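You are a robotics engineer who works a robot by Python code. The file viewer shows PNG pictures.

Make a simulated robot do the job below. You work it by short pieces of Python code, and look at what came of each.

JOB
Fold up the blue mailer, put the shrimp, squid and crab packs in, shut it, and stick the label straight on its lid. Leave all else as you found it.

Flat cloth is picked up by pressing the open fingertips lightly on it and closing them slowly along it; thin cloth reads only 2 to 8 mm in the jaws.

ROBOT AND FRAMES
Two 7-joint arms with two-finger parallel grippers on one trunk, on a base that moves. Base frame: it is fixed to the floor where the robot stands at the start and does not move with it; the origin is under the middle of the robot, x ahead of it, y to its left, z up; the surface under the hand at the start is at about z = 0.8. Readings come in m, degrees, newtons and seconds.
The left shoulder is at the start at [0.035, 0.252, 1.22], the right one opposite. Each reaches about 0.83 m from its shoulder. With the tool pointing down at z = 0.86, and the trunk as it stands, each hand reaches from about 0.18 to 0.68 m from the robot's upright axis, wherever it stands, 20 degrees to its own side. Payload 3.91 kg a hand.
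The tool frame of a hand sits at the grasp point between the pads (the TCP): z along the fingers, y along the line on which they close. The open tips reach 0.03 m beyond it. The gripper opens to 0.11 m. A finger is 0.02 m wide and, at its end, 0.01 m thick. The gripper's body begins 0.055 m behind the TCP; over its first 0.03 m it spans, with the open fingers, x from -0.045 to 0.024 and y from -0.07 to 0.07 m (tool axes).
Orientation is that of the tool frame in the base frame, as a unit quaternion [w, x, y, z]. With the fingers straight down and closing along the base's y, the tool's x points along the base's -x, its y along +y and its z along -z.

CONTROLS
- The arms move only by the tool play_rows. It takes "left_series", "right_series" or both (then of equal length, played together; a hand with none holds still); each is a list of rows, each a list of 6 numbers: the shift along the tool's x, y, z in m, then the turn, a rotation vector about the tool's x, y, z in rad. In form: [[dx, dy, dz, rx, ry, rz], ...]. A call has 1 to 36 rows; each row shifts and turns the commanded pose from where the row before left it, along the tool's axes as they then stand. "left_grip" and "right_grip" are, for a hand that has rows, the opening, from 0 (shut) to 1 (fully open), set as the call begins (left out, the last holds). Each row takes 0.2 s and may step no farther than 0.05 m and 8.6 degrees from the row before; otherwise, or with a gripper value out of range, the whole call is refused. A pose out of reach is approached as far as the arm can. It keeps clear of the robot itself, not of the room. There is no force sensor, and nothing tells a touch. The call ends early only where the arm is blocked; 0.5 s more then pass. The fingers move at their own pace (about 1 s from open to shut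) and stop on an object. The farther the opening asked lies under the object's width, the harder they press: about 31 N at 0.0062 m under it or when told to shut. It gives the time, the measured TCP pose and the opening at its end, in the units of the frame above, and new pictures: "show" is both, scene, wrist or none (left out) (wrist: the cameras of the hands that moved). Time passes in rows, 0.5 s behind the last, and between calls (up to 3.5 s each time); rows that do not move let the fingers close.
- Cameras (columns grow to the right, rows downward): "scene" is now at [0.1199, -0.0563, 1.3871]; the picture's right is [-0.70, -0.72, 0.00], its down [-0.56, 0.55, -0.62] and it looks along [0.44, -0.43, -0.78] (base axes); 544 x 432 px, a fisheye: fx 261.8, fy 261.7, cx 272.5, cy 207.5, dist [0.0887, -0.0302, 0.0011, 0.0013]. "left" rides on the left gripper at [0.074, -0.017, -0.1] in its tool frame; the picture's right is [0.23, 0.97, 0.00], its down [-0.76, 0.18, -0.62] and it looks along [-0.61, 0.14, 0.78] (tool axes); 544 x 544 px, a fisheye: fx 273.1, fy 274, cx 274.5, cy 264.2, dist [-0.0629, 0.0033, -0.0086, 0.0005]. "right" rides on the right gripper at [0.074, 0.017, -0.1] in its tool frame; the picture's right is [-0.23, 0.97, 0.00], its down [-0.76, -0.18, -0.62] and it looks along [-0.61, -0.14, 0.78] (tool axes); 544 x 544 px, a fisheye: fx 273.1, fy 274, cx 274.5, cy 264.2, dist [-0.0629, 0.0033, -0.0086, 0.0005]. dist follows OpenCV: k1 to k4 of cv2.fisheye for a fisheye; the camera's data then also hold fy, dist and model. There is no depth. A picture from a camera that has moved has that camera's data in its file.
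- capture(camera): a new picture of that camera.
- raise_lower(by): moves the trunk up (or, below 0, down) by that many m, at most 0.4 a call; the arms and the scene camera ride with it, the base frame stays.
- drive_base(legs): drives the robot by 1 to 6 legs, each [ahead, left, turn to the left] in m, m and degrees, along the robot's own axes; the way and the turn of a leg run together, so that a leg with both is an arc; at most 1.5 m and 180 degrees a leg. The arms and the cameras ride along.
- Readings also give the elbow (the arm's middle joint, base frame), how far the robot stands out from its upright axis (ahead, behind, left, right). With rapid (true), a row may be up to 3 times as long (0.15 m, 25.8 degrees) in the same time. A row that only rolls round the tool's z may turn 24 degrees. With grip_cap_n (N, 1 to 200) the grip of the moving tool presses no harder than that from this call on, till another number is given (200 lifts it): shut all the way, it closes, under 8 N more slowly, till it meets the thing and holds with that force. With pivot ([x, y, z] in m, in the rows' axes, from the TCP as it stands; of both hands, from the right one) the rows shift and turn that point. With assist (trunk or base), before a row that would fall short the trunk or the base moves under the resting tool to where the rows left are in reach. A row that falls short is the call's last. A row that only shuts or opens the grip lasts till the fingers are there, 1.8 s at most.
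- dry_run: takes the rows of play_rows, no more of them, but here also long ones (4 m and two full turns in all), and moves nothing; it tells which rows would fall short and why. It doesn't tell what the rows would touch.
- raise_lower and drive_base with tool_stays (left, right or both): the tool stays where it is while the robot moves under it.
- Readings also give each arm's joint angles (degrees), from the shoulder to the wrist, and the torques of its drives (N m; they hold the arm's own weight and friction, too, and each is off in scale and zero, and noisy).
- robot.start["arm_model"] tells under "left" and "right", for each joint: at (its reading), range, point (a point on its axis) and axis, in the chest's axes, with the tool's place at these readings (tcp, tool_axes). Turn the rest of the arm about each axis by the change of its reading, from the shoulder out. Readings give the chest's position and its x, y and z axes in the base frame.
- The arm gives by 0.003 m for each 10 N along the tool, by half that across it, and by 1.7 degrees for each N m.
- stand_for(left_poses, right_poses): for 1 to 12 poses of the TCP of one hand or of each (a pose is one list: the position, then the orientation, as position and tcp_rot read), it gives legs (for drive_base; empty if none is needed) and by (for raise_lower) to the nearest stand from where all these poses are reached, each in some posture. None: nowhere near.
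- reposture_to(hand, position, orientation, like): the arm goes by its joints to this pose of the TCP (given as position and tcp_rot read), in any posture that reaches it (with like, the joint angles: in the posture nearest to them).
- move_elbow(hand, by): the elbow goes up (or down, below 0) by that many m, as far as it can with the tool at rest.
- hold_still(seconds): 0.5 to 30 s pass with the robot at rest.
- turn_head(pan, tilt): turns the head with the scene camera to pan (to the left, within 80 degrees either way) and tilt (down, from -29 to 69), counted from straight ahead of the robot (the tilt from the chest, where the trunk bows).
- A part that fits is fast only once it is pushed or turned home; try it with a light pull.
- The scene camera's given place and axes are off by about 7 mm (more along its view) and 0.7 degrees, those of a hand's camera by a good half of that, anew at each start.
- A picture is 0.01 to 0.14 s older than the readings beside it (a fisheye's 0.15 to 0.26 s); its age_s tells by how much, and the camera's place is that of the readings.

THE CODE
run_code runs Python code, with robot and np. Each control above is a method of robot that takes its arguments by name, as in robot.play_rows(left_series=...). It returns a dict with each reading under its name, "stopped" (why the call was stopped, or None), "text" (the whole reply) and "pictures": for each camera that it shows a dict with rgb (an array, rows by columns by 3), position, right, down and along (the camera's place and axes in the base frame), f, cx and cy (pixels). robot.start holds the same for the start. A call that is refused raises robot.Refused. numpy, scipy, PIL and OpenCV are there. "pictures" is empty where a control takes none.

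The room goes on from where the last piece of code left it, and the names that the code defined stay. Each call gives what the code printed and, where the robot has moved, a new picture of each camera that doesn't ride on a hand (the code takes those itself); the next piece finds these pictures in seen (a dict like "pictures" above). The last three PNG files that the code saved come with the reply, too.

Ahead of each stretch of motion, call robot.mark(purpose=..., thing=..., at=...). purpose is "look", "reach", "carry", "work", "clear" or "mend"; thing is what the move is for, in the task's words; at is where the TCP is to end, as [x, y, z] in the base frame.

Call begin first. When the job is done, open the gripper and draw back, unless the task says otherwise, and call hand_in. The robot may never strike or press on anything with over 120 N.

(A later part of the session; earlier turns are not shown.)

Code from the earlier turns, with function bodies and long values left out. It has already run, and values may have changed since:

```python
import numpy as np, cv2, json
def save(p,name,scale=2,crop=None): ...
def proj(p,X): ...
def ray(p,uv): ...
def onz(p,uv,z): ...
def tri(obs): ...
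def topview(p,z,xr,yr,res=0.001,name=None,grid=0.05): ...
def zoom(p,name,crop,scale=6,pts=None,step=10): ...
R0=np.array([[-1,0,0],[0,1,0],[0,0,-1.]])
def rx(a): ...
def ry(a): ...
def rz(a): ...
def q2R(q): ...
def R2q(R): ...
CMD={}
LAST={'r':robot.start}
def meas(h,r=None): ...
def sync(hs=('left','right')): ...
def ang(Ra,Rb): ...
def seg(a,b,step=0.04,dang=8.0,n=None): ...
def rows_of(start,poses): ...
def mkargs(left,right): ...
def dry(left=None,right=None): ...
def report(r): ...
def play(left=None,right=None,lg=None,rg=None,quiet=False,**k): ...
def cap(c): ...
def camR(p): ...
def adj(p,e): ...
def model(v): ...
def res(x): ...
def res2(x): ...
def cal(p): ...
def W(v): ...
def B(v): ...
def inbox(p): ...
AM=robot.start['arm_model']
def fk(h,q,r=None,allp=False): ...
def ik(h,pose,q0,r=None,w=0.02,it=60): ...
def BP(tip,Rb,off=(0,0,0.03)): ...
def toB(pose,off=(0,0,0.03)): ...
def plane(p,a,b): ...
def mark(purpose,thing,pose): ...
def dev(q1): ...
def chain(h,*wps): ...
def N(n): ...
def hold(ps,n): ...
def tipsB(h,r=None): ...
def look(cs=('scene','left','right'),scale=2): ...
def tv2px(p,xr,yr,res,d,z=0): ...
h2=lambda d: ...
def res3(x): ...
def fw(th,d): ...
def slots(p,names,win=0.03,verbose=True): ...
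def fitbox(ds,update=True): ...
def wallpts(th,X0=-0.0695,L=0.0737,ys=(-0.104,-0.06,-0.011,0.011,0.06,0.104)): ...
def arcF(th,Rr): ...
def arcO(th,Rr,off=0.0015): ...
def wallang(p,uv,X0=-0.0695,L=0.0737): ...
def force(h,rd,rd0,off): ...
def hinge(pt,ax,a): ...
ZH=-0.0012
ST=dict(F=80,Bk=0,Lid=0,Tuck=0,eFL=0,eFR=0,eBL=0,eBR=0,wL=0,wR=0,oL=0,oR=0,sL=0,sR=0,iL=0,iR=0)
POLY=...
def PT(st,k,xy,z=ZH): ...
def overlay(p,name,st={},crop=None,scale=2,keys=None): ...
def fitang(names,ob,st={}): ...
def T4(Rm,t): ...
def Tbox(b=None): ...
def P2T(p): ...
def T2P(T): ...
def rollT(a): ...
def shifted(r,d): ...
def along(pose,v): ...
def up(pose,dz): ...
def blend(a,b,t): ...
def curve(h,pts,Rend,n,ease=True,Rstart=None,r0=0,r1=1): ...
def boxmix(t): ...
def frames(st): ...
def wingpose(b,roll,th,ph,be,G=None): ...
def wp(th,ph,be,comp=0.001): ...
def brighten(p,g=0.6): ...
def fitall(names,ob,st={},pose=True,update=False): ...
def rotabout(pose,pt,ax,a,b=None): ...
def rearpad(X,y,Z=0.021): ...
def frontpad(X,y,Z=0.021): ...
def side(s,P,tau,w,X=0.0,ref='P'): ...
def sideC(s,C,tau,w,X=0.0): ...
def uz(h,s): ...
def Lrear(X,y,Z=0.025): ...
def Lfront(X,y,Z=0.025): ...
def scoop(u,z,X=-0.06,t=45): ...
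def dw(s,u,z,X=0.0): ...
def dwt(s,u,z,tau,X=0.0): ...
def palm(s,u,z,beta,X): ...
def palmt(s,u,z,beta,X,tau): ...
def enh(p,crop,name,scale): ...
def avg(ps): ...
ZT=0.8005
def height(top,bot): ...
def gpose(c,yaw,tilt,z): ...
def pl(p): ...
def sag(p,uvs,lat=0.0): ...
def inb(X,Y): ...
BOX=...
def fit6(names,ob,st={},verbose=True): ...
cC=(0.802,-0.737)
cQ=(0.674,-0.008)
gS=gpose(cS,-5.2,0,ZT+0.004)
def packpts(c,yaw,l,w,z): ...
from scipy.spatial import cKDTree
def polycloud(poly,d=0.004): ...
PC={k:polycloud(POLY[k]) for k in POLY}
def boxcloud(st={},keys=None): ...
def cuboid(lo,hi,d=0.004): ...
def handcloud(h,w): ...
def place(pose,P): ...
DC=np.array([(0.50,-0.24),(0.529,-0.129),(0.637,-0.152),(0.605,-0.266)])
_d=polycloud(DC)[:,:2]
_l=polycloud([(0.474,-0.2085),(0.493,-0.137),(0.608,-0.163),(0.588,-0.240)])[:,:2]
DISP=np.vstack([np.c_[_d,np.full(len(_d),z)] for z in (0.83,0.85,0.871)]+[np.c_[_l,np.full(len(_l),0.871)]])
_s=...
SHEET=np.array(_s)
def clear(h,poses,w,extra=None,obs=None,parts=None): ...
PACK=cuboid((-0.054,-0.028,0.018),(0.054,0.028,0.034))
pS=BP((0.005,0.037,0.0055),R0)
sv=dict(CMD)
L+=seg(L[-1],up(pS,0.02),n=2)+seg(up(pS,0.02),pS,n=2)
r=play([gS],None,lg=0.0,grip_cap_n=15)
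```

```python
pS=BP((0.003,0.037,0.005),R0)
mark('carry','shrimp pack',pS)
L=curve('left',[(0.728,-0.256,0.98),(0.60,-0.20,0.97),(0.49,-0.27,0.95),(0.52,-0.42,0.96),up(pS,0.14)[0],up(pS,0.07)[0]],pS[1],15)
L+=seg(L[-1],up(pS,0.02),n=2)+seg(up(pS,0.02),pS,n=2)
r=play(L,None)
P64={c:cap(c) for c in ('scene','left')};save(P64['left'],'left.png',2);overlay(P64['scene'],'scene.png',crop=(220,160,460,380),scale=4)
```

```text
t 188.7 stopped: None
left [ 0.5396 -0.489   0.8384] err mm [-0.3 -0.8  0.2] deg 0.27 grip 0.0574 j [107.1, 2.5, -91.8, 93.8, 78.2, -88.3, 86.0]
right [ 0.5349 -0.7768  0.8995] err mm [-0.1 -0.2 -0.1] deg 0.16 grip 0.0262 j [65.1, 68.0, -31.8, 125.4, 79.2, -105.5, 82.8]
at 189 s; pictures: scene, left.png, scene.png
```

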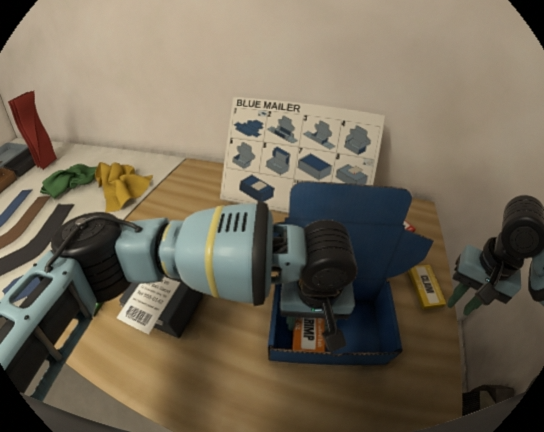

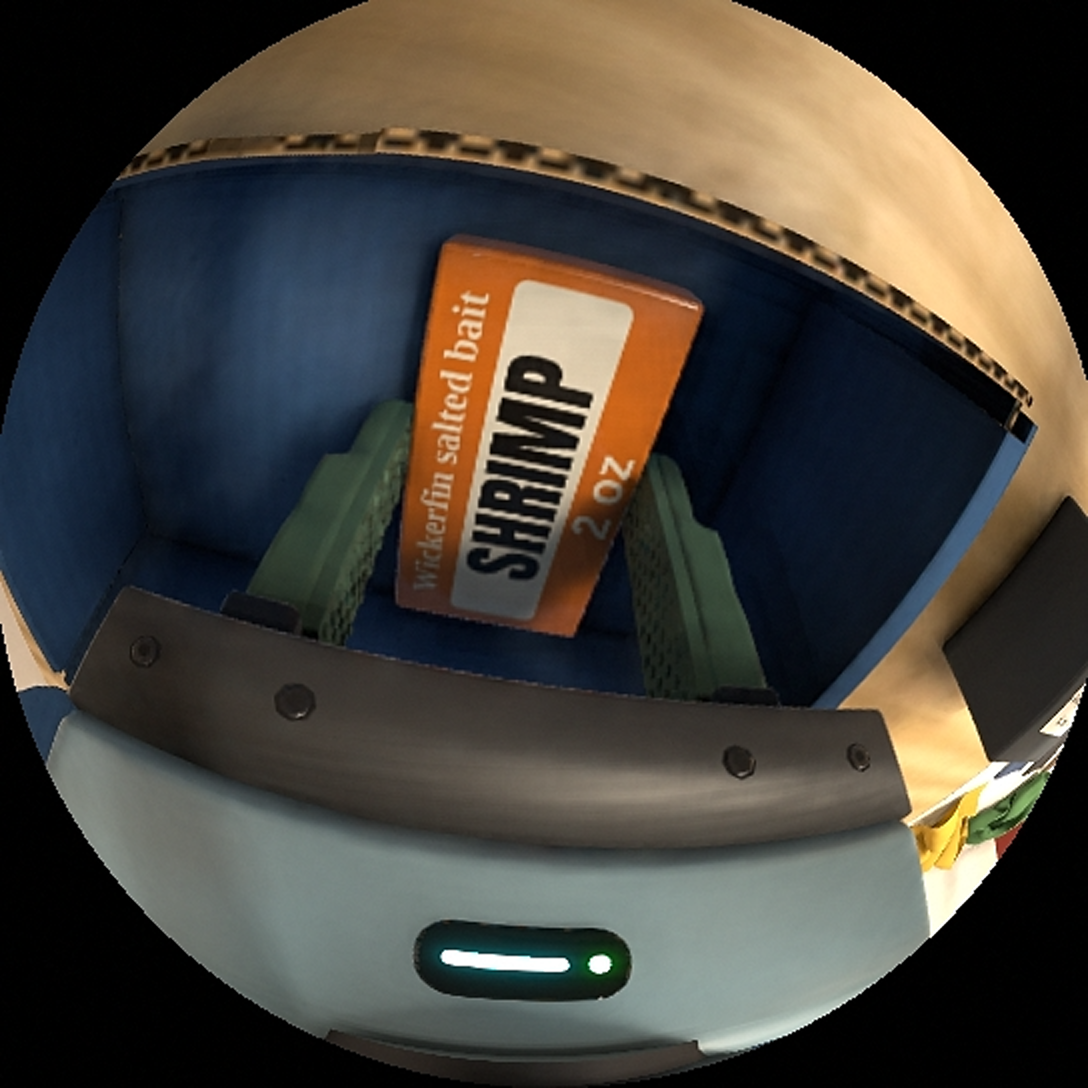

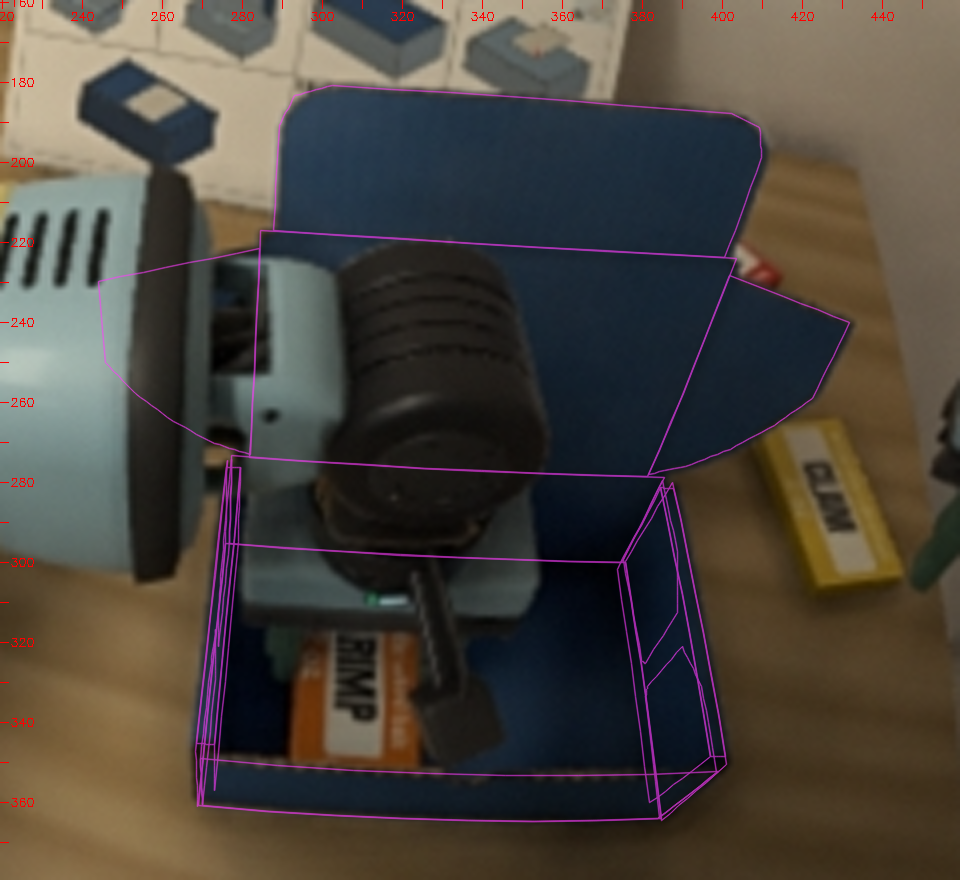

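```python
q0=LAST['r']['left_joint angles'];print(LAST['r']['left_elbow'],AM['left']['range'])
for yaw in (-105,75):
    gQ=gpose(cQ,yaw,0,ZT+0.004)
    L=seg(CMD['left'],up(pS,0.07),n=2)
    sv=dict(CMD);CMD['left']=L[-1]
    L+=curve('left',[up(pS,0.14)[0],(0.50,-0.40,0.97),(0.52,-0.20,0.97),(0.66,-0.04,0.98),(0.674,-0.008,0.95),up(gQ,0.04)[0]],gQ[1],17,r0=0.15,r1=0.95)
    CMD.update(sv)
    q=q0
    for p in L: q,e,el=ik('left',p,q)
    print(yaw,np.round(q),e,el)
    dry(L)
    print(np.round([np.linalg.norm(a[0]-b[0]) for a,b in zip([pS]+L,L)],3))
    clear('left',L[::2],0.072)
```

```text
[0.5039, -0.1844, 1.041] [[-66.0, 170.0], [-23.0, 147.0], [-147.0, 147.0], [2.0, 144.0], [-164.0, 164.0], [-115.0, 115.0], [-172.0, 172.0]]
-105 [112.  55. -88.  80.  87. -86. -82.] 4.793640726622611e-16 [0.3799 0.0826 1.0875]
every row is in reach
[0.035 0.035 0.013 0.015 0.019 0.026 0.036 0.046 0.054 0.06  0.061 0.058
 0.051 0.041 0.031 0.023 0.019 0.017 0.015]
0 [ 0.54  -0.488  0.873] [('f+', 'iL', 9), ('f+', 'sL', 9), ('body', 'Lid', 30)]
1 [ 0.539 -0.487  0.921] [('f+', 'iL', 20), ('f+', 'sL', 20), ('body', 'Lid', 35)]
2 [ 0.534 -0.466  0.946] [('f+', 'iL', 38), ('f+', 'sL', 38), ('body', 'Lid', 42)]
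3 [ 0.53  -0.406  0.962] [('body', 'wL', 53), ('body', 'Lid', 55), ('f-', 'iL', 55)]
4 [ 0.542 -0.307  0.969] [('f+', 'disp', 68), ('body', 'wL', 76), ('f-', 'sL', 90)]
5 [ 0.578 -0.191  0.968] [('f+', 'disp', 66), ('f-', 'disp', 66), ('body', 'wL', 138)]
6 [ 0.623 -0.093  0.958] [('f-', 'disp', 60), ('f+', 'disp', 88), ('body', 'disp', 142)]
7 [ 0.658 -0.034  0.937] [('f-', 'disp', 100), ('f+', 'disp', 131), ('body', 'disp', 140)]
8 [ 0.672 -0.012  0.906] [('f-', 'disp', 129), ('body', 'disp', 134), ('f+', 'disp', 144)]
9 [ 0.674 -0.008  0.874] [('body', 'disp', 120), ('f-', 'disp', 138), ('f+', 'disp', 140)]
75 [113.  55. -88.  80.  87. -86.  98.] 2.5928785911768793e-16 [0.3799 0.0826 1.0877]
every row is in reach
[0.035 0.035 0.013 0.015 0.019 0.026 0.036 0.046 0.054 0.06  0.061 0.058
 0.051 0.041 0.031 0.023 0.019 0.017 0.015]
0 [ 0.54  -0.488  0.873] [('f+', 'iL', 9), ('f+', 'sL', 9), ('body', 'Lid', 30)]
1 [ 0.539 -0.487  0.921] [('f+', 'iL', 20), ('f+', 'sL', 20), ('body', 'Lid', 35)]
2 [ 0.534 -0.466  0.946] [('f+', 'sL', 38), ('f+', 'iL', 38), ('body', 'Lid', 43)]
3 [ 0.53  -0.406  0.962] [('body', 'Lid', 47), ('body', 'Tuck', 47), ('wrist', 'Tuck', 49)]
4 [ 0.542 -0.307  0.969] [('f-', 'wL', 53), ('body', 'wL', 56), ('f+', 'disp', 68)]
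5 [ 0.578 -0.191  0.968] [('f+', 'disp', 66), ('f-', 'disp', 66), ('body', 'wL', 117)]
6 [ 0.623 -0.093  0.958] [('f-', 'disp', 61), ('f+', 'disp', 86), ('body', 'disp', 142)]
7 [ 0.658 -0.034  0.937] [('f-', 'disp', 106), ('f+', 'disp', 128), ('body', 'disp', 148)]
8 [ 0.672 -0.012  0.906] [('cam', 'disp', 127), ('f-', 'disp', 134), ('f+', 'disp', 140)]
9 [ 0.674 -0.008  0.874] [('cam', 'disp', 101), ('body', 'disp', 137), ('f+', 'disp', 138)]
at 189 s; pictures: scene
```

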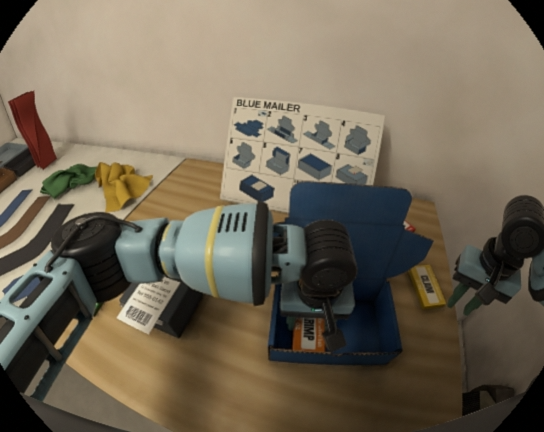

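```python
def curveA(h,pts,Rend,n=None,start=None,r0=0,r1=1,vmax=0.044,e0=True,e1=True):
    "Bezier resampled by arc length, eased at the ends"
    st=start or CMD[h];c=[st[0]]+[np.array(p,float) for p in pts];Ra=st[1]
    ts=np.linspace(0,1,400)[:,None];q=[np.tile(p,(400,1)) for p in c]
    while len(q)>1: q=[a+(b-a)*ts for a,b in zip(q[:-1],q[1:])]
    Q=q[0];s=np.r_[0,np.cumsum(np.linalg.norm(np.diff(Q,axis=0),axis=1))]
    n0=n or 2
    while True:
        w=np.ones(n0)
        if e0 and n0>2: w[0]=0.6
        if e1 and n0>2: w[-1]=0.45;w[-2]=min(w[-2],0.8)
        u=np.cumsum(w)/w.sum()
        out=[(np.array([np.interp(a*s[-1],s,Q[:,k]) for k in range(3)]),blend((c[0],Ra),(c[0],Rend),np.clip((a-r0)/(r1-r0),0,1))[1]) for a in u]
        ok=all(np.linalg.norm(a[0]-b[0])<=vmax and ang(a[1],b[1])<=8.3 for a,b in zip([st]+out,out))
        if ok or n: return out
        n0+=1
gQ=gpose(cQ,75,0,ZT+0.004)
mark('clear','shrimp pack',up(pS,0.07))
r=play([pS],None,lg=0.66,quiet=True);print(r['left_grip_width'])
r=play(seg(pS,up(pS,0.06),n=2),None,quiet=True) if False else None
L=seg(pS,up(pS,0.07),n=2)
L+=curveA('left',[up(pS,0.14)[0],(0.50,-0.40,0.97),(0.52,-0.20,0.97),(0.66,-0.04,0.97),(0.674,-0.008,0.93),up(gQ,0.04)[0]],gQ[1],start=L[-1],r0=0.2,r1=0.97,e0=False)
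print(len(L))
mark('reach','squid pack',gQ)
r=play(L,None)
P65={c:cap(c) for c in ('scene','left')}
zoom(cal(P65['left']),'left.png',(100,80,460,400),3,pts=packpts(cQ,75,0.107,0.054,ZT+0.014));overlay(P65['scene'],'scene.png',crop=(220,160,460,380),scale=4)
```

```text
0.0721
16
t 192.8 stopped: None
left [ 0.6728 -0.0073  0.875 ] err mm [-1.2  0.7  0.5] deg 0.23 grip 0.0721 j [107.6, 54.6, -80.4, 80.5, 83.4, -89.4, 97.7]
right [ 0.5348 -0.7766  0.8997] err mm [-0.2  0.   0.1] deg 0.16 grip 0.0262 j [65.4, 68.0, -31.6, 125.6, 79.5, -105.8, 82.9]
at 193 s; pictures: scene, left.png, scene.png
```

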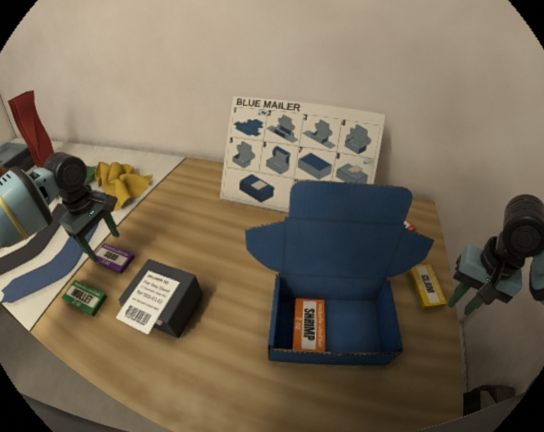

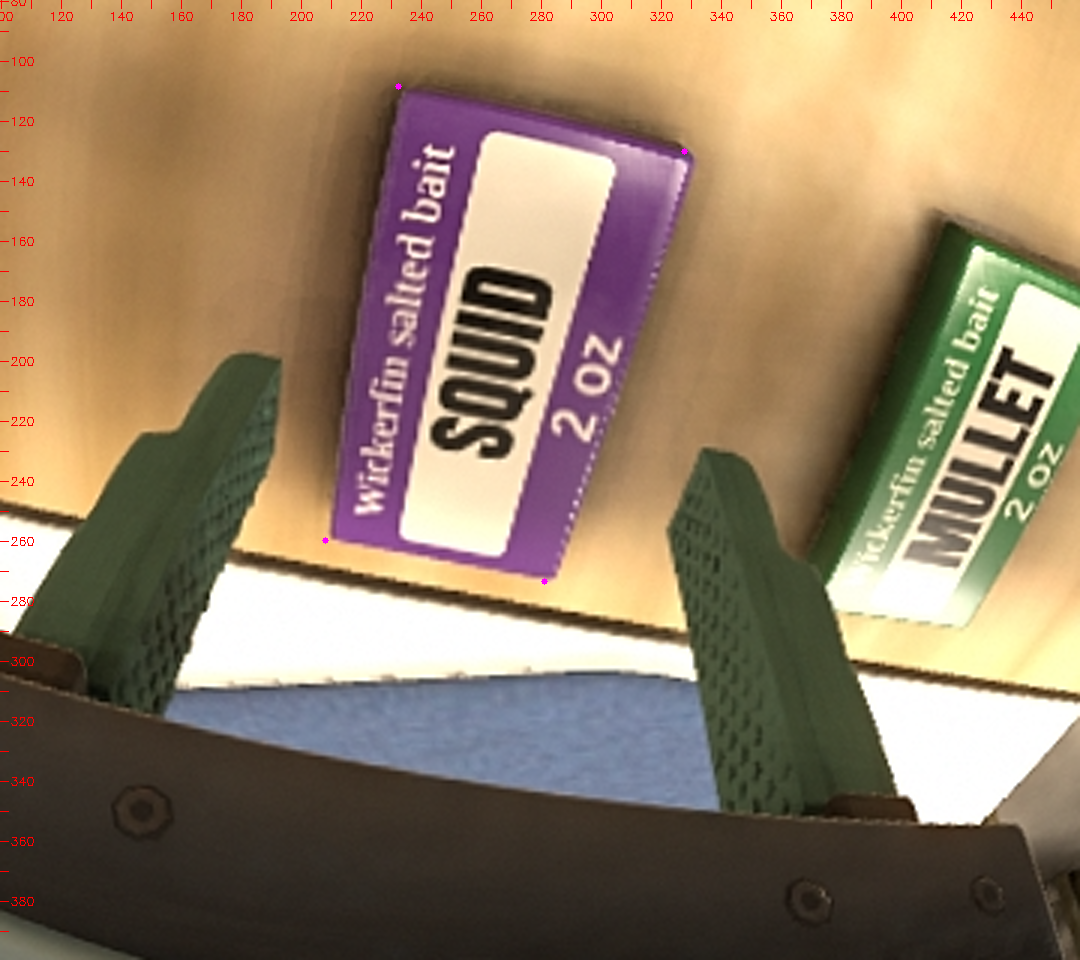

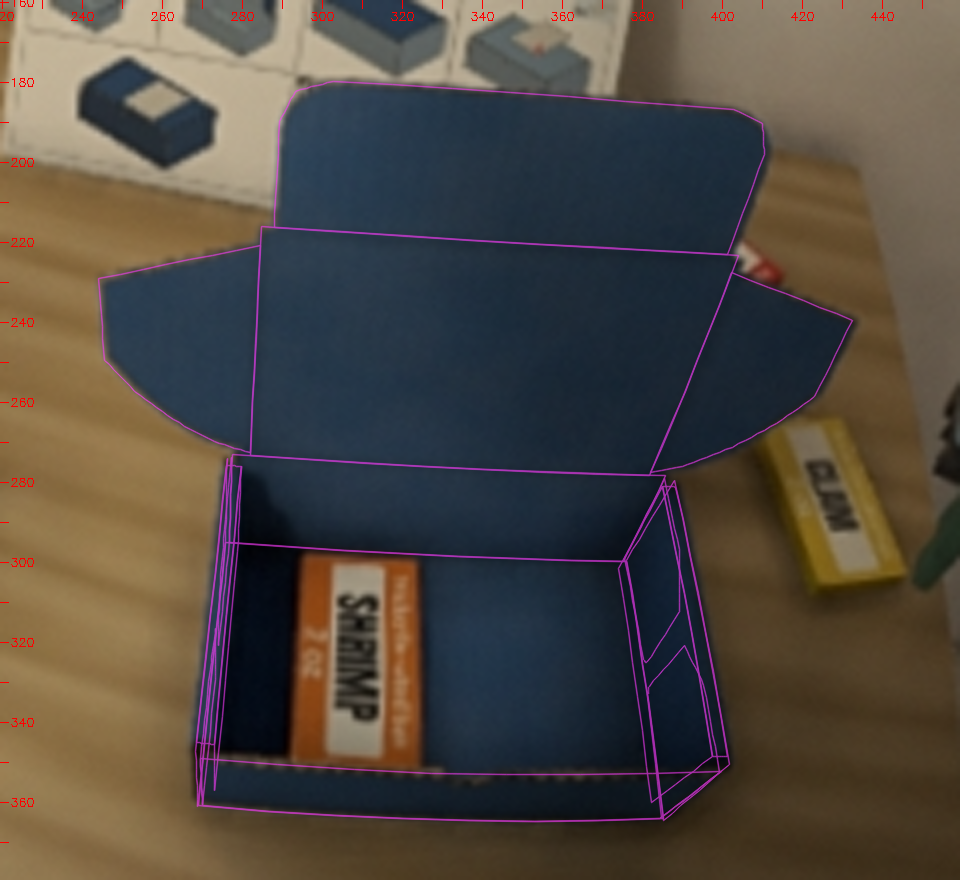

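```python
gQ=gpose((0.6732,-0.008),75,0,ZT+0.0035)
r=play(seg(CMD['left'],gQ,n=2),None,quiet=True)
r=play([gQ],None,lg=0.0)
pQ=BP((0.003,-0.040,0.005),R0)
L=curveA('left',[(0.673,-0.008,0.98),(0.62,-0.08,0.97),(0.47,-0.22,0.96),(0.50,-0.50,0.97),up(pQ,0.15)[0],up(pQ,0.07)[0]],pQ[1],r0=0.08,r1=0.6,e1=False)
L+=seg(L[-1],up(pQ,0.02),n=2)+seg(up(pQ,0.02),pQ,n=2)
clear('left',L,0.055,PACK);dry(L)
q=LAST['r']['left_joint angles']
for p in L: q,e,el=ik('left',p,q)
print(np.round(q),el,fk('left',q,allp=True)[2])
```

```text
t 194.6 stopped: None
left [ 0.6727 -0.0088  0.8354] err mm [-0.5 -0.8  1.4] deg 0.26 grip 0.0576 j [103.4, 53.9, -80.8, 79.3, 81.5, -85.1, 97.2]
right [ 0.5349 -0.7768  0.8995] err mm [-0.1 -0.2 -0.1] deg 0.16 grip 0.0262 j [65.4, 68.0, -31.6, 125.5, 79.5, -105.8, 82.9]
0 [ 0.673 -0.009  0.856] [('cam', 'disp', 84), ('load', 'disp', 93), ('body', 'disp', 129)]
1 [ 0.667 -0.016  0.893] [('load', 'disp', 85), ('cam', 'disp', 113), ('f-', 'disp', 129)]
2 [ 0.654 -0.033  0.923] [('load', 'disp', 64), ('f-', 'disp', 107), ('f+', 'disp', 117)]
3 [ 0.635 -0.059  0.942] [('load', 'disp', 47), ('f-', 'disp', 79), ('f+', 'disp', 98)]
4 [ 0.616 -0.09   0.952] [('load', 'disp', 46), ('f-', 'disp', 59), ('f+', 'disp', 79)]
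5 [ 0.598 -0.122  0.958] [('load', 'disp', 52), ('f-', 'disp', 56), ('f+', 'disp', 63)]
6 [ 0.581 -0.156  0.961] [('load', 'disp', 56), ('f-', 'disp', 60), ('f+', 'disp', 60)]
7 [ 0.567 -0.19   0.964] [('load', 'disp', 58), ('f+', 'disp', 62), ('f-', 'disp', 62)]
8 [ 0.554 -0.225  0.965] [('load', 'disp', 60), ('f-', 'disp', 64), ('f+', 'disp', 64)]
9 [ 0.543 -0.261  0.966] [('load', 'disp', 61), ('f+', 'disp', 65), ('f-', 'disp', 72)]
10 [ 0.534 -0.298  0.967] [('load', 'wL', 54), ('load', 'disp', 62), ('f+', 'disp', 66)]
11 [ 0.527 -0.335  0.967] [('load', 'wL', 42), ('body', 'wL', 72), ('f-', 'sL', 74)]
12 [ 0.522 -0.372  0.968] [('load', 'wL', 46), ('load', 'Lid', 53), ('load', 'sL', 58)]
13 [ 0.519 -0.409  0.967] [('load', 'wL', 46), ('load', 'Lid', 46), ('load', 'sL', 55)]
14 [ 0.519 -0.447  0.966] [('load', 'Lid', 45), ('load', 'wL', 45), ('load', 'sL', 54)]
15 [ 0.52  -0.484  0.964] [('load', 'Lid', 41), ('load', 'wL', 50), ('load', 'F', 54)]
16 [ 0.524 -0.521  0.958] [('load', 'Lid', 35), ('load', 'F', 49), ('body', 'Tuck', 52)]
17 [ 0.532 -0.554  0.943] [('load', 'Lid', 24), ('load', 'F', 36), ('load', 'Bk', 38)]
18 [ 0.536 -0.565  0.908] [('load', 'Bk', 16), ('load', 'Lid', 17), ('load', 'F', 21)]
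19 [ 0.536 -0.565  0.883] [('load', 'Bk', 15), ('f-', 'iR', 16), ('f-', 'sR', 16)]
20 [ 0.536 -0.565  0.858] [('load', 'Bk', 13), ('f-', 'iR', 15), ('f-', 'sR', 16)]
21 [ 0.536 -0.565  0.848] [('load', 'Bk', 13), ('f-', 'iR', 15), ('f-', 'sR', 16)]
22 [ 0.536 -0.565  0.838] [('load', 'Bk', 12), ('body', 'iR', 15), ('body', 'sR', 15)]
every row is in reach
[112. -11. -97.  79.  84. -84.  86.] [ 0.4984 -0.261   1.0655] [[ 0.1801 -0.2521  1.1105]
 [ 0.1768 -0.1822  1.1105]
 [ 0.2747 -0.197   1.0978]
 [ 0.4984 -0.261   1.0655]
 [ 0.5306 -0.3576  1.0514]
 [ 0.5359 -0.5651  1.0282]
 [ 0.5359 -0.5651  0.9732]]
at 195 s; pictures: scene
```

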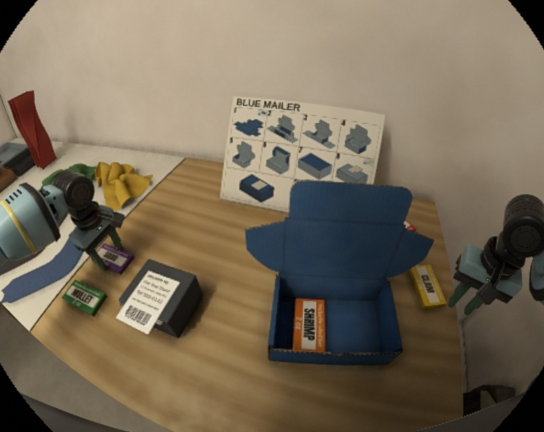

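```python
mark('carry','squid pack',pQ)
r=play(L,None)
P66={c:cap(c) for c in ('scene','left')};save(P66['left'],'left.png',2)
```

```text
t 199.6 stopped: None
left [ 0.5364 -0.5658  0.8391] err mm [ 0.5 -0.7  0.9] deg 0.14 grip 0.0571 j [106.9, -11.1, -92.2, 78.9, 78.6, -87.9, 84.8]
right [ 0.5349 -0.7768  0.8995] err mm [-0.1 -0.2 -0.1] deg 0.16 grip 0.0262 j [64.9, 68.0, -31.9, 125.4, 79.1, -105.4, 82.8]
at 200 s; pictures: scene, left.png
```

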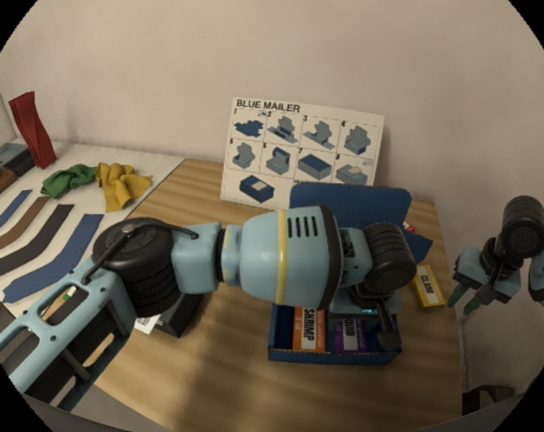

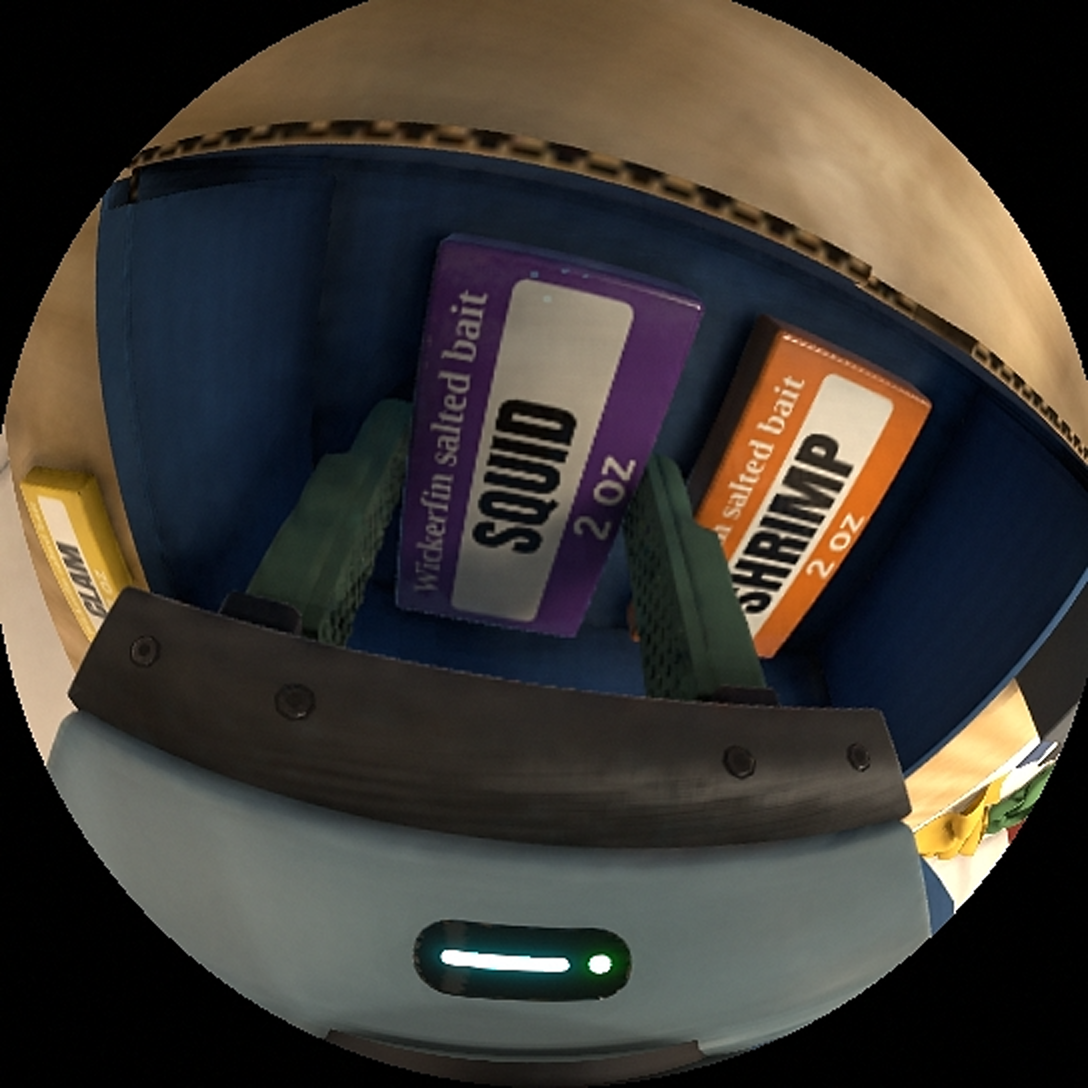

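```python
gC=gpose(cC,-58.7,0,ZT+0.0035)
wL0=(np.array([0.56,-0.25,0.99]),rz(-40)@R0)
L=seg(pQ,up(pQ,0.07),n=2)
L+=curveA('left',[up(pQ,0.15)[0],(0.51,-0.48,0.98),(0.52,-0.33,0.99),wL0[0]],wL0[1],start=L[-1],r0=0.35,r1=1,e0=False)
R=curveA('right',[(0.65,-0.84,0.91),(0.79,-0.78,0.92),up(gC,0.04)[0]],gC[1],n=len(L))
clear('left',L,0.068);clear('right',R,0.08)
print([round(float(np.linalg.norm(a[0]-b[0])),3) for a,b in zip([CMD['right']]+R,R)])
d=dry(L,R)
```

```text
0 [ 0.536 -0.565  0.873] [('f-', 'iR', 9), ('f-', 'sR', 9), ('body', 'Lid', 30)]
1 [ 0.536 -0.565  0.908] [('f-', 'iR', 16), ('f-', 'sR', 16), ('body', 'Lid', 33)]
2 [ 0.533 -0.552  0.948] [('body', 'Lid', 41), ('body', 'Tuck', 41), ('wrist', 'Tuck', 47)]
3 [ 0.527 -0.515  0.97 ] [('body', 'Tuck', 50), ('body', 'Lid', 52), ('wrist', 'Tuck', 57)]
4 [ 0.524 -0.473  0.978] [('body', 'Tuck', 55), ('body', 'Lid', 60), ('wrist', 'Tuck', 65)]
5 [ 0.524 -0.429  0.983] [('body', 'Tuck', 58), ('body', 'Lid', 64), ('body', 'wL', 68)]
6 [ 0.527 -0.386  0.986] [('body', 'Tuck', 67), ('body', 'Lid', 72), ('body', 'wL', 76)]
7 [ 0.532 -0.343  0.988] [('body', 'Tuck', 83), ('body', 'wL', 85), ('f-', 'sL', 85)]
8 [ 0.541 -0.301  0.989] [('f+', 'disp', 88), ('body', 'wL', 93), ('f-', 'wL', 98)]
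9 [ 0.552 -0.268  0.99 ] [('f+', 'disp', 88), ('f-', 'disp', 98), ('body', 'wL', 102)]
10 [ 0.56 -0.25  0.99] [('f+', 'disp', 89), ('f-', 'disp', 91), ('body', 'wL', 109)]
0 [ 0.551 -0.785  0.901] [('body', 'wR', 39), ('f+', 'wR', 51), ('wrist', 'wR', 80)]
1 [ 0.58  -0.795  0.903] [('body', 'wR', 34), ('f+', 'wR', 51), ('cam', 'wR', 64)]
2 [ 0.61  -0.802  0.906] [('cam', 'wR', 47), ('body', 'wR', 49), ('f+', 'wR', 65)]
3 [ 0.64  -0.804  0.907] [('cam', 'wR', 27), ('body', 'wR', 74), ('wrist', 'wR', 77)]
4 [ 0.671 -0.803  0.908] [('cam', 'wR', 26), ('cam', 'Lid', 79), ('cam', 'Tuck', 84)]
5 [ 0.701 -0.798  0.908] [('cam', 'wR', 42), ('cam', 'Lid', 85), ('cam', 'Tuck', 88)]
6 [ 0.73  -0.79   0.906] [('cam', 'wR', 58), ('cam', 'Lid', 99), ('cam', 'Tuck', 101)]
7 [ 0.758 -0.778  0.902] [('cam', 'wR', 84), ('f+', 'sheet', 98), ('cam', 'Lid', 108)]
8 [ 0.783 -0.762  0.894] [('f+', 'sheet', 70), ('body', 'sheet', 77), ('cam', 'wR', 110)]
9 [ 0.798 -0.746  0.883] [('f+', 'sheet', 48), ('body', 'sheet', 53), ('cam', 'sheet', 103)]
10 [ 0.802 -0.737  0.874] [('f+', 'sheet', 37), ('body', 'sheet', 41), ('wrist', 'sheet', 92)]
[0.018, 0.031, 0.031, 0.031, 0.031, 0.031, 0.031, 0.031, 0.03, 0.024, 0.014]
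every row is in reach
at 200 s; pictures: scene
```

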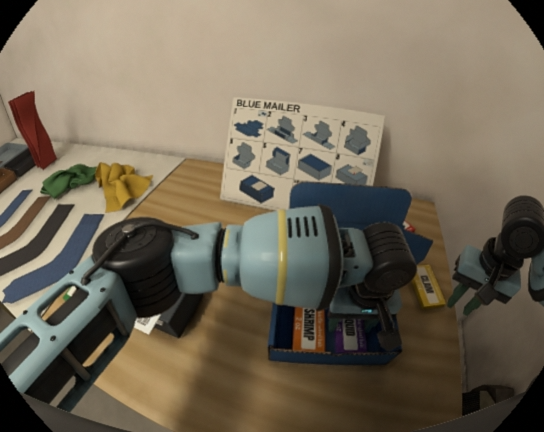

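```python
mark('clear','squid pack',wL0)
r=play([pQ],None,lg=0.615,quiet=True);print(r['left_grip_width'])
mark('reach','crab pack',gC)
r=play(L,R,rg=0.72)
P67={c:cap(c) for c in ('scene','right')}
zoom(cal(P67['right']),'right.png',(100,80,460,400),3,pts=packpts(cC,-58.7,0.107,0.057,ZT+0.014));overlay(P67['scene'],'scene.png',crop=(220,160,460,380),scale=4)
```

```text
0.0672
t 203.5 stopped: None
left [ 0.56   -0.2498  0.9905] err mm [0.  0.2 0.5] deg 0.17 grip 0.0672 j [118.6, 40.9, -77.1, 115.0, 95.1, -101.6, 31.9]
right [ 0.8014 -0.739   0.876 ] err mm [-0.6 -2.   2. ] deg 0.2 grip 0.0787 j [101.5, 28.9, -57.3, 51.1, 62.7, -98.1, 77.3]
at 204 s; pictures: scene, right.png, scene.png
```

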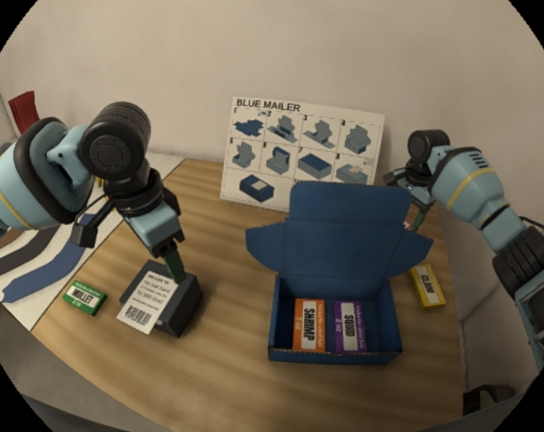

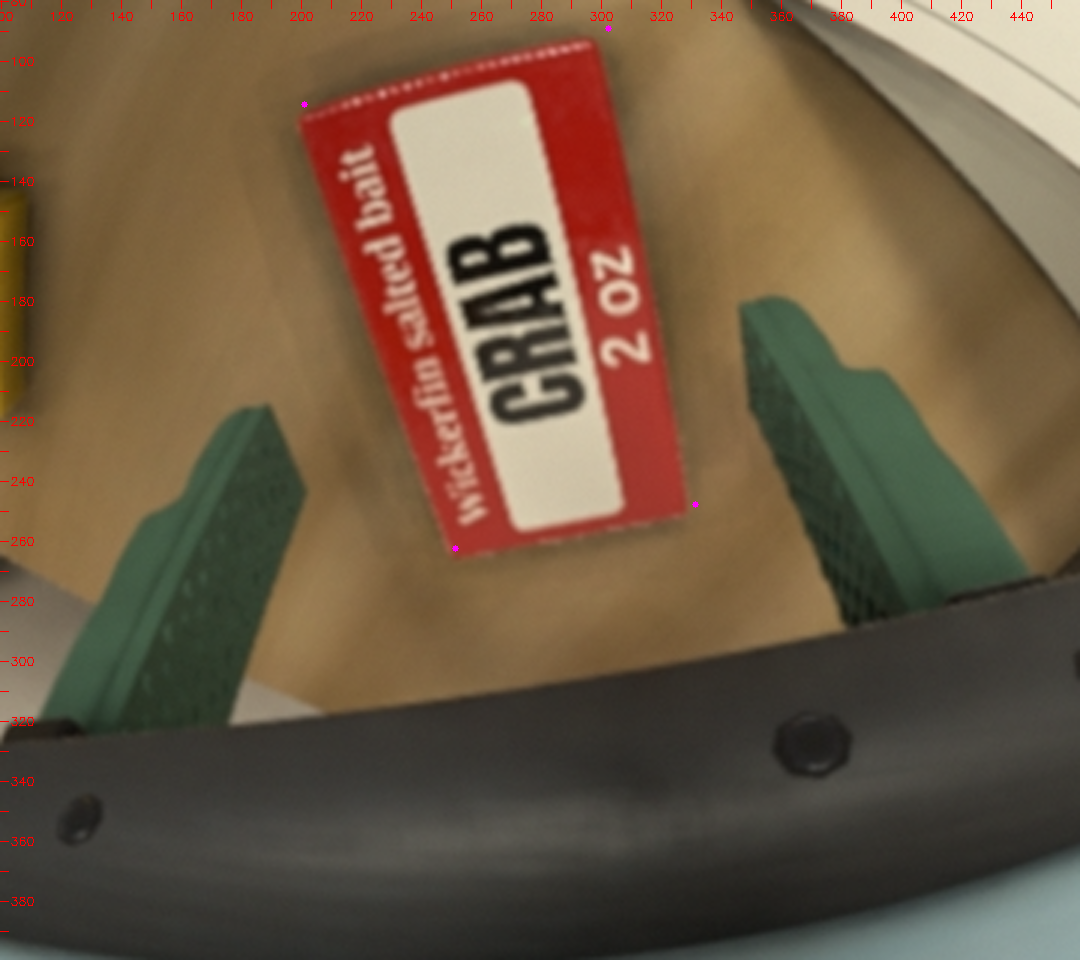

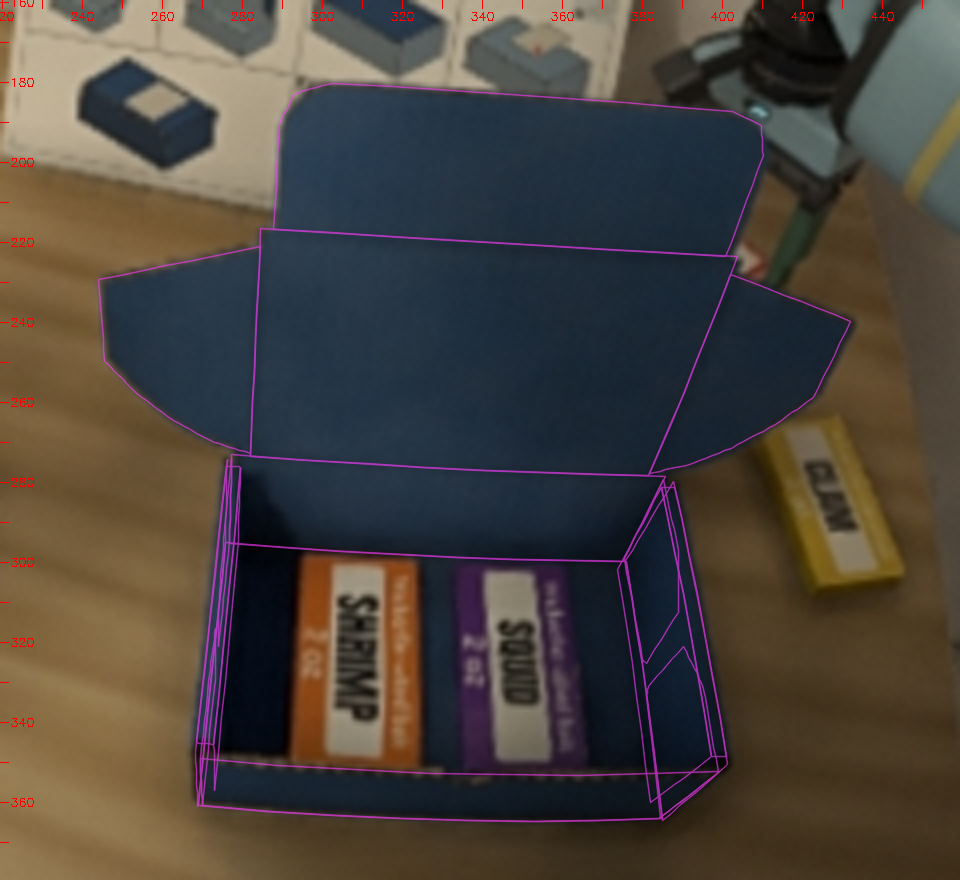

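```python
q=cal(P67['right']);cs=onz(q,[(199.5,119.5),(299,94),(328.5,251),(251,265)],ZT+0.015);print(cs,cs.mean(0))
e=(cs[3]-cs[0]+cs[2]-cs[1]);print(np.degrees(np.arctan2(e[1],e[0])))
# thickness of the packs from two views of the shrimp's near corners
print([B(tri([(cal(P64['left']),a),(cal(P66['left']),b)])[0]) for a,b in (((221,122),(390,166)),((350,155),(465,201)))])
c=cs.mean(0);gC=gpose(c[:2],-58.7,0,ZT+0.003)
r=play(seg(CMD['right'],gC,n=2),None,quiet=True) if False else play(None,seg(CMD['right'],gC,n=2),quiet=True)
r=play(None,[gC],rg=0.0,grip_cap_n=15)
pC=BP((0.003,-0.001,0.0195),R0)
R=curveA('right',[(0.80,-0.745,0.93),(0.72,-0.86,0.94),(0.50,-0.90,0.95),(0.47,-0.62,0.97),up(pC,0.13)[0],up(pC,0.055)[0]],pC[1],r0=0.1,r1=0.7,e1=False)
R+=seg(R[-1],up(pC,0.018),n=1)+seg(up(pC,0.018),pC,n=2)
clear('right',R,0.057,PACK);d=dry(None,R)
```

```text
[[ 0.75   -0.7091  0.8155]
 [ 0.7978 -0.6799  0.8155]
 [ 0.8531 -0.7706  0.8155]
 [ 0.8056 -0.7991  0.8155]] [ 0.8016 -0.7397  0.8155]
-58.45417517826139
[array([-0.0498,  0.0072,  0.0147]), array([-0.049 ,  0.0644,  0.0111])]
t 205.8 stopped: None
left [ 0.56   -0.2498  0.9905] err mm [0.  0.2 0.5] deg 0.17 grip 0.0672 j [118.6, 40.9, -77.1, 115.0, 95.1, -101.6, 32.0]
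right [ 0.7995 -0.742   0.8348] err mm [-2.1 -2.3  1.3] deg 0.2 grip 0.0574 j [98.2, 28.0, -57.3, 48.7, 61.3, -93.9, 75.8]
0 [ 0.798 -0.744  0.858] [('body', 'sheet', 42), ('load', 'sheet', 46), ('f+', 'sheet', 53)]
1 [ 0.779 -0.764  0.89 ] [('body', 'sheet', 79), ('f+', 'sheet', 83), ('load', 'sheet', 84)]
2 [ 0.748 -0.784  0.911] [('cam', 'wR', 73), ('cam', 'Lid', 105), ('cam', 'Tuck', 107)]
3 [ 0.71  -0.798  0.925] [('cam', 'wR', 54), ('cam', 'Lid', 88), ('cam', 'Tuck', 91)]
4 [ 0.669 -0.802  0.935] [('cam', 'wR', 45), ('load', 'wR', 68), ('cam', 'Lid', 86)]
5 [ 0.628 -0.795  0.943] [('body', 'wR', 47), ('load', 'wR', 54), ('cam', 'wR', 65)]
6 [ 0.591 -0.775  0.949] [('body', 'wR', 29), ('f+', 'wR', 38), ('load', 'wR', 55)]
7 [ 0.561 -0.745  0.955] [('f+', 'wR', 26), ('body', 'wR', 28), ('load', 'wR', 36)]
8 [ 0.54  -0.708  0.958] [('load', 'wR', 8), ('body', 'wR', 41), ('body', 'Lid', 45)]
9 [ 0.526 -0.668  0.96 ] [('load', 'wR', 26), ('load', 'Lid', 32), ('body', 'Lid', 46)]
10 [ 0.52  -0.626  0.96 ] [('load', 'wR', 34), ('load', 'Lid', 34), ('load', 'iR', 47)]
11 [ 0.522 -0.584  0.956] [('load', 'Lid', 34), ('load', 'wR', 35), ('load', 'iR', 46)]
12 [ 0.53  -0.544  0.943] [('load', 'Lid', 27), ('load', 'F', 36), ('load', 'Bk', 40)]
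13 [ 0.538 -0.526  0.908] [('load', 'Bk', 16), ('load', 'Lid', 17), ('load', 'F', 21)]
14 [ 0.538 -0.526  0.871] [('load', 'Bk', 14), ('load', 'F', 19), ('load', 'Lid', 29)]
15 [ 0.538 -0.526  0.862] [('load', 'Bk', 14), ('load', 'F', 19), ('body', 'Lid', 29)]
16 [ 0.538 -0.526  0.853] [('load', 'Bk', 13), ('load', 'F', 19), ('body', 'Lid', 28)]
every row is in reach
at 206 s; pictures: scene
```

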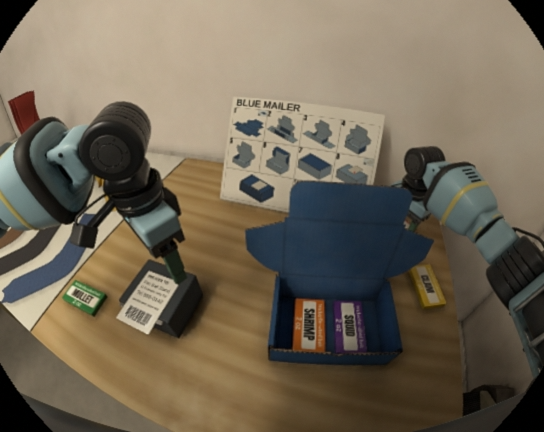

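```python
pC=BP((0.003,-0.001,0.019),R0)
R=curveA('right',[(0.80,-0.745,0.93),(0.70,-0.86,0.94),(0.44,-0.92,0.95),(0.46,-0.64,0.97),up(pC,0.13)[0],up(pC,0.055)[0]],pC[1],r0=0.1,r1=0.7,e1=False)
R+=seg(R[-1],up(pC,0.018),n=1)+seg(up(pC,0.018),pC,n=2)
def minclear(h,poses,w,extra=None,obs=None,parts=None):
    hc=handcloud(h,w)
    if extra is not None: hc['load']=extra
    obs=obs or {**boxcloud(keys=['F','Bk','Lid','Tuck','wL','wR','sL','sR','iL','iR']),'disp':DISP,'sheet':SHEET}
    tr={k:cKDTree(v) for k,v in obs.items()}
    return [min((round(float(tr[k].query(place(p,hc[a]))[0].min())*1000),a,k) for a in (parts or hc) for k in tr) for p in poses]
mc=minclear('right',R,0.057,PACK);print(mc)
q=LAST['r']['right_joint angles'];els=[]
for p in R: q,e,el=ik('right',p,q);els.append(el[1])
print(min(els))
d=dry(None,R)
if 'every row' in d['text'] and min(m[0] for m in mc[:-4])>=14:
    mark('carry','crab pack',pC)
    r=play(None,R)
    P68={c:cap(c) for c in ('scene','right')};save(P68['right'],'right.png',2)
```

```text
[(42, 'body', 'sheet'), (80, 'body', 'sheet'), (71, 'cam', 'wR'), (52, 'cam', 'wR'), (43, 'cam', 'wR'), (59, 'body', 'wR'), (42, 'body', 'wR'), (41, 'body', 'wR'), (43, 'load', 'wR'), (36, 'load', 'wR'), (45, 'load', 'wR'), (46, 'load', 'Lid'), (40, 'load', 'Lid'), (28, 'load', 'Lid'), (17, 'load', 'Bk'), (15, 'load', 'Bk'), (14, 'load', 'Bk'), (13, 'load', 'Bk')]
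-0.9911132740528061
every row is in reach
t 209.9 stopped: None
left [ 0.5599 -0.25    0.9906] err mm [-0.1  0.   0.6] deg 0.17 grip 0.0672 j [118.4, 40.9, -77.1, 115.1, 95.0, -101.5, 32.0]
right [ 0.5374 -0.5277  0.8548] err mm [-0.5 -1.5  2.6] deg 0.12 grip 0.0574 j [101.5, 33.7, -83.0, 119.0, 75.9, -94.5, 89.5]
at 210 s; pictures: scene, right.png
```

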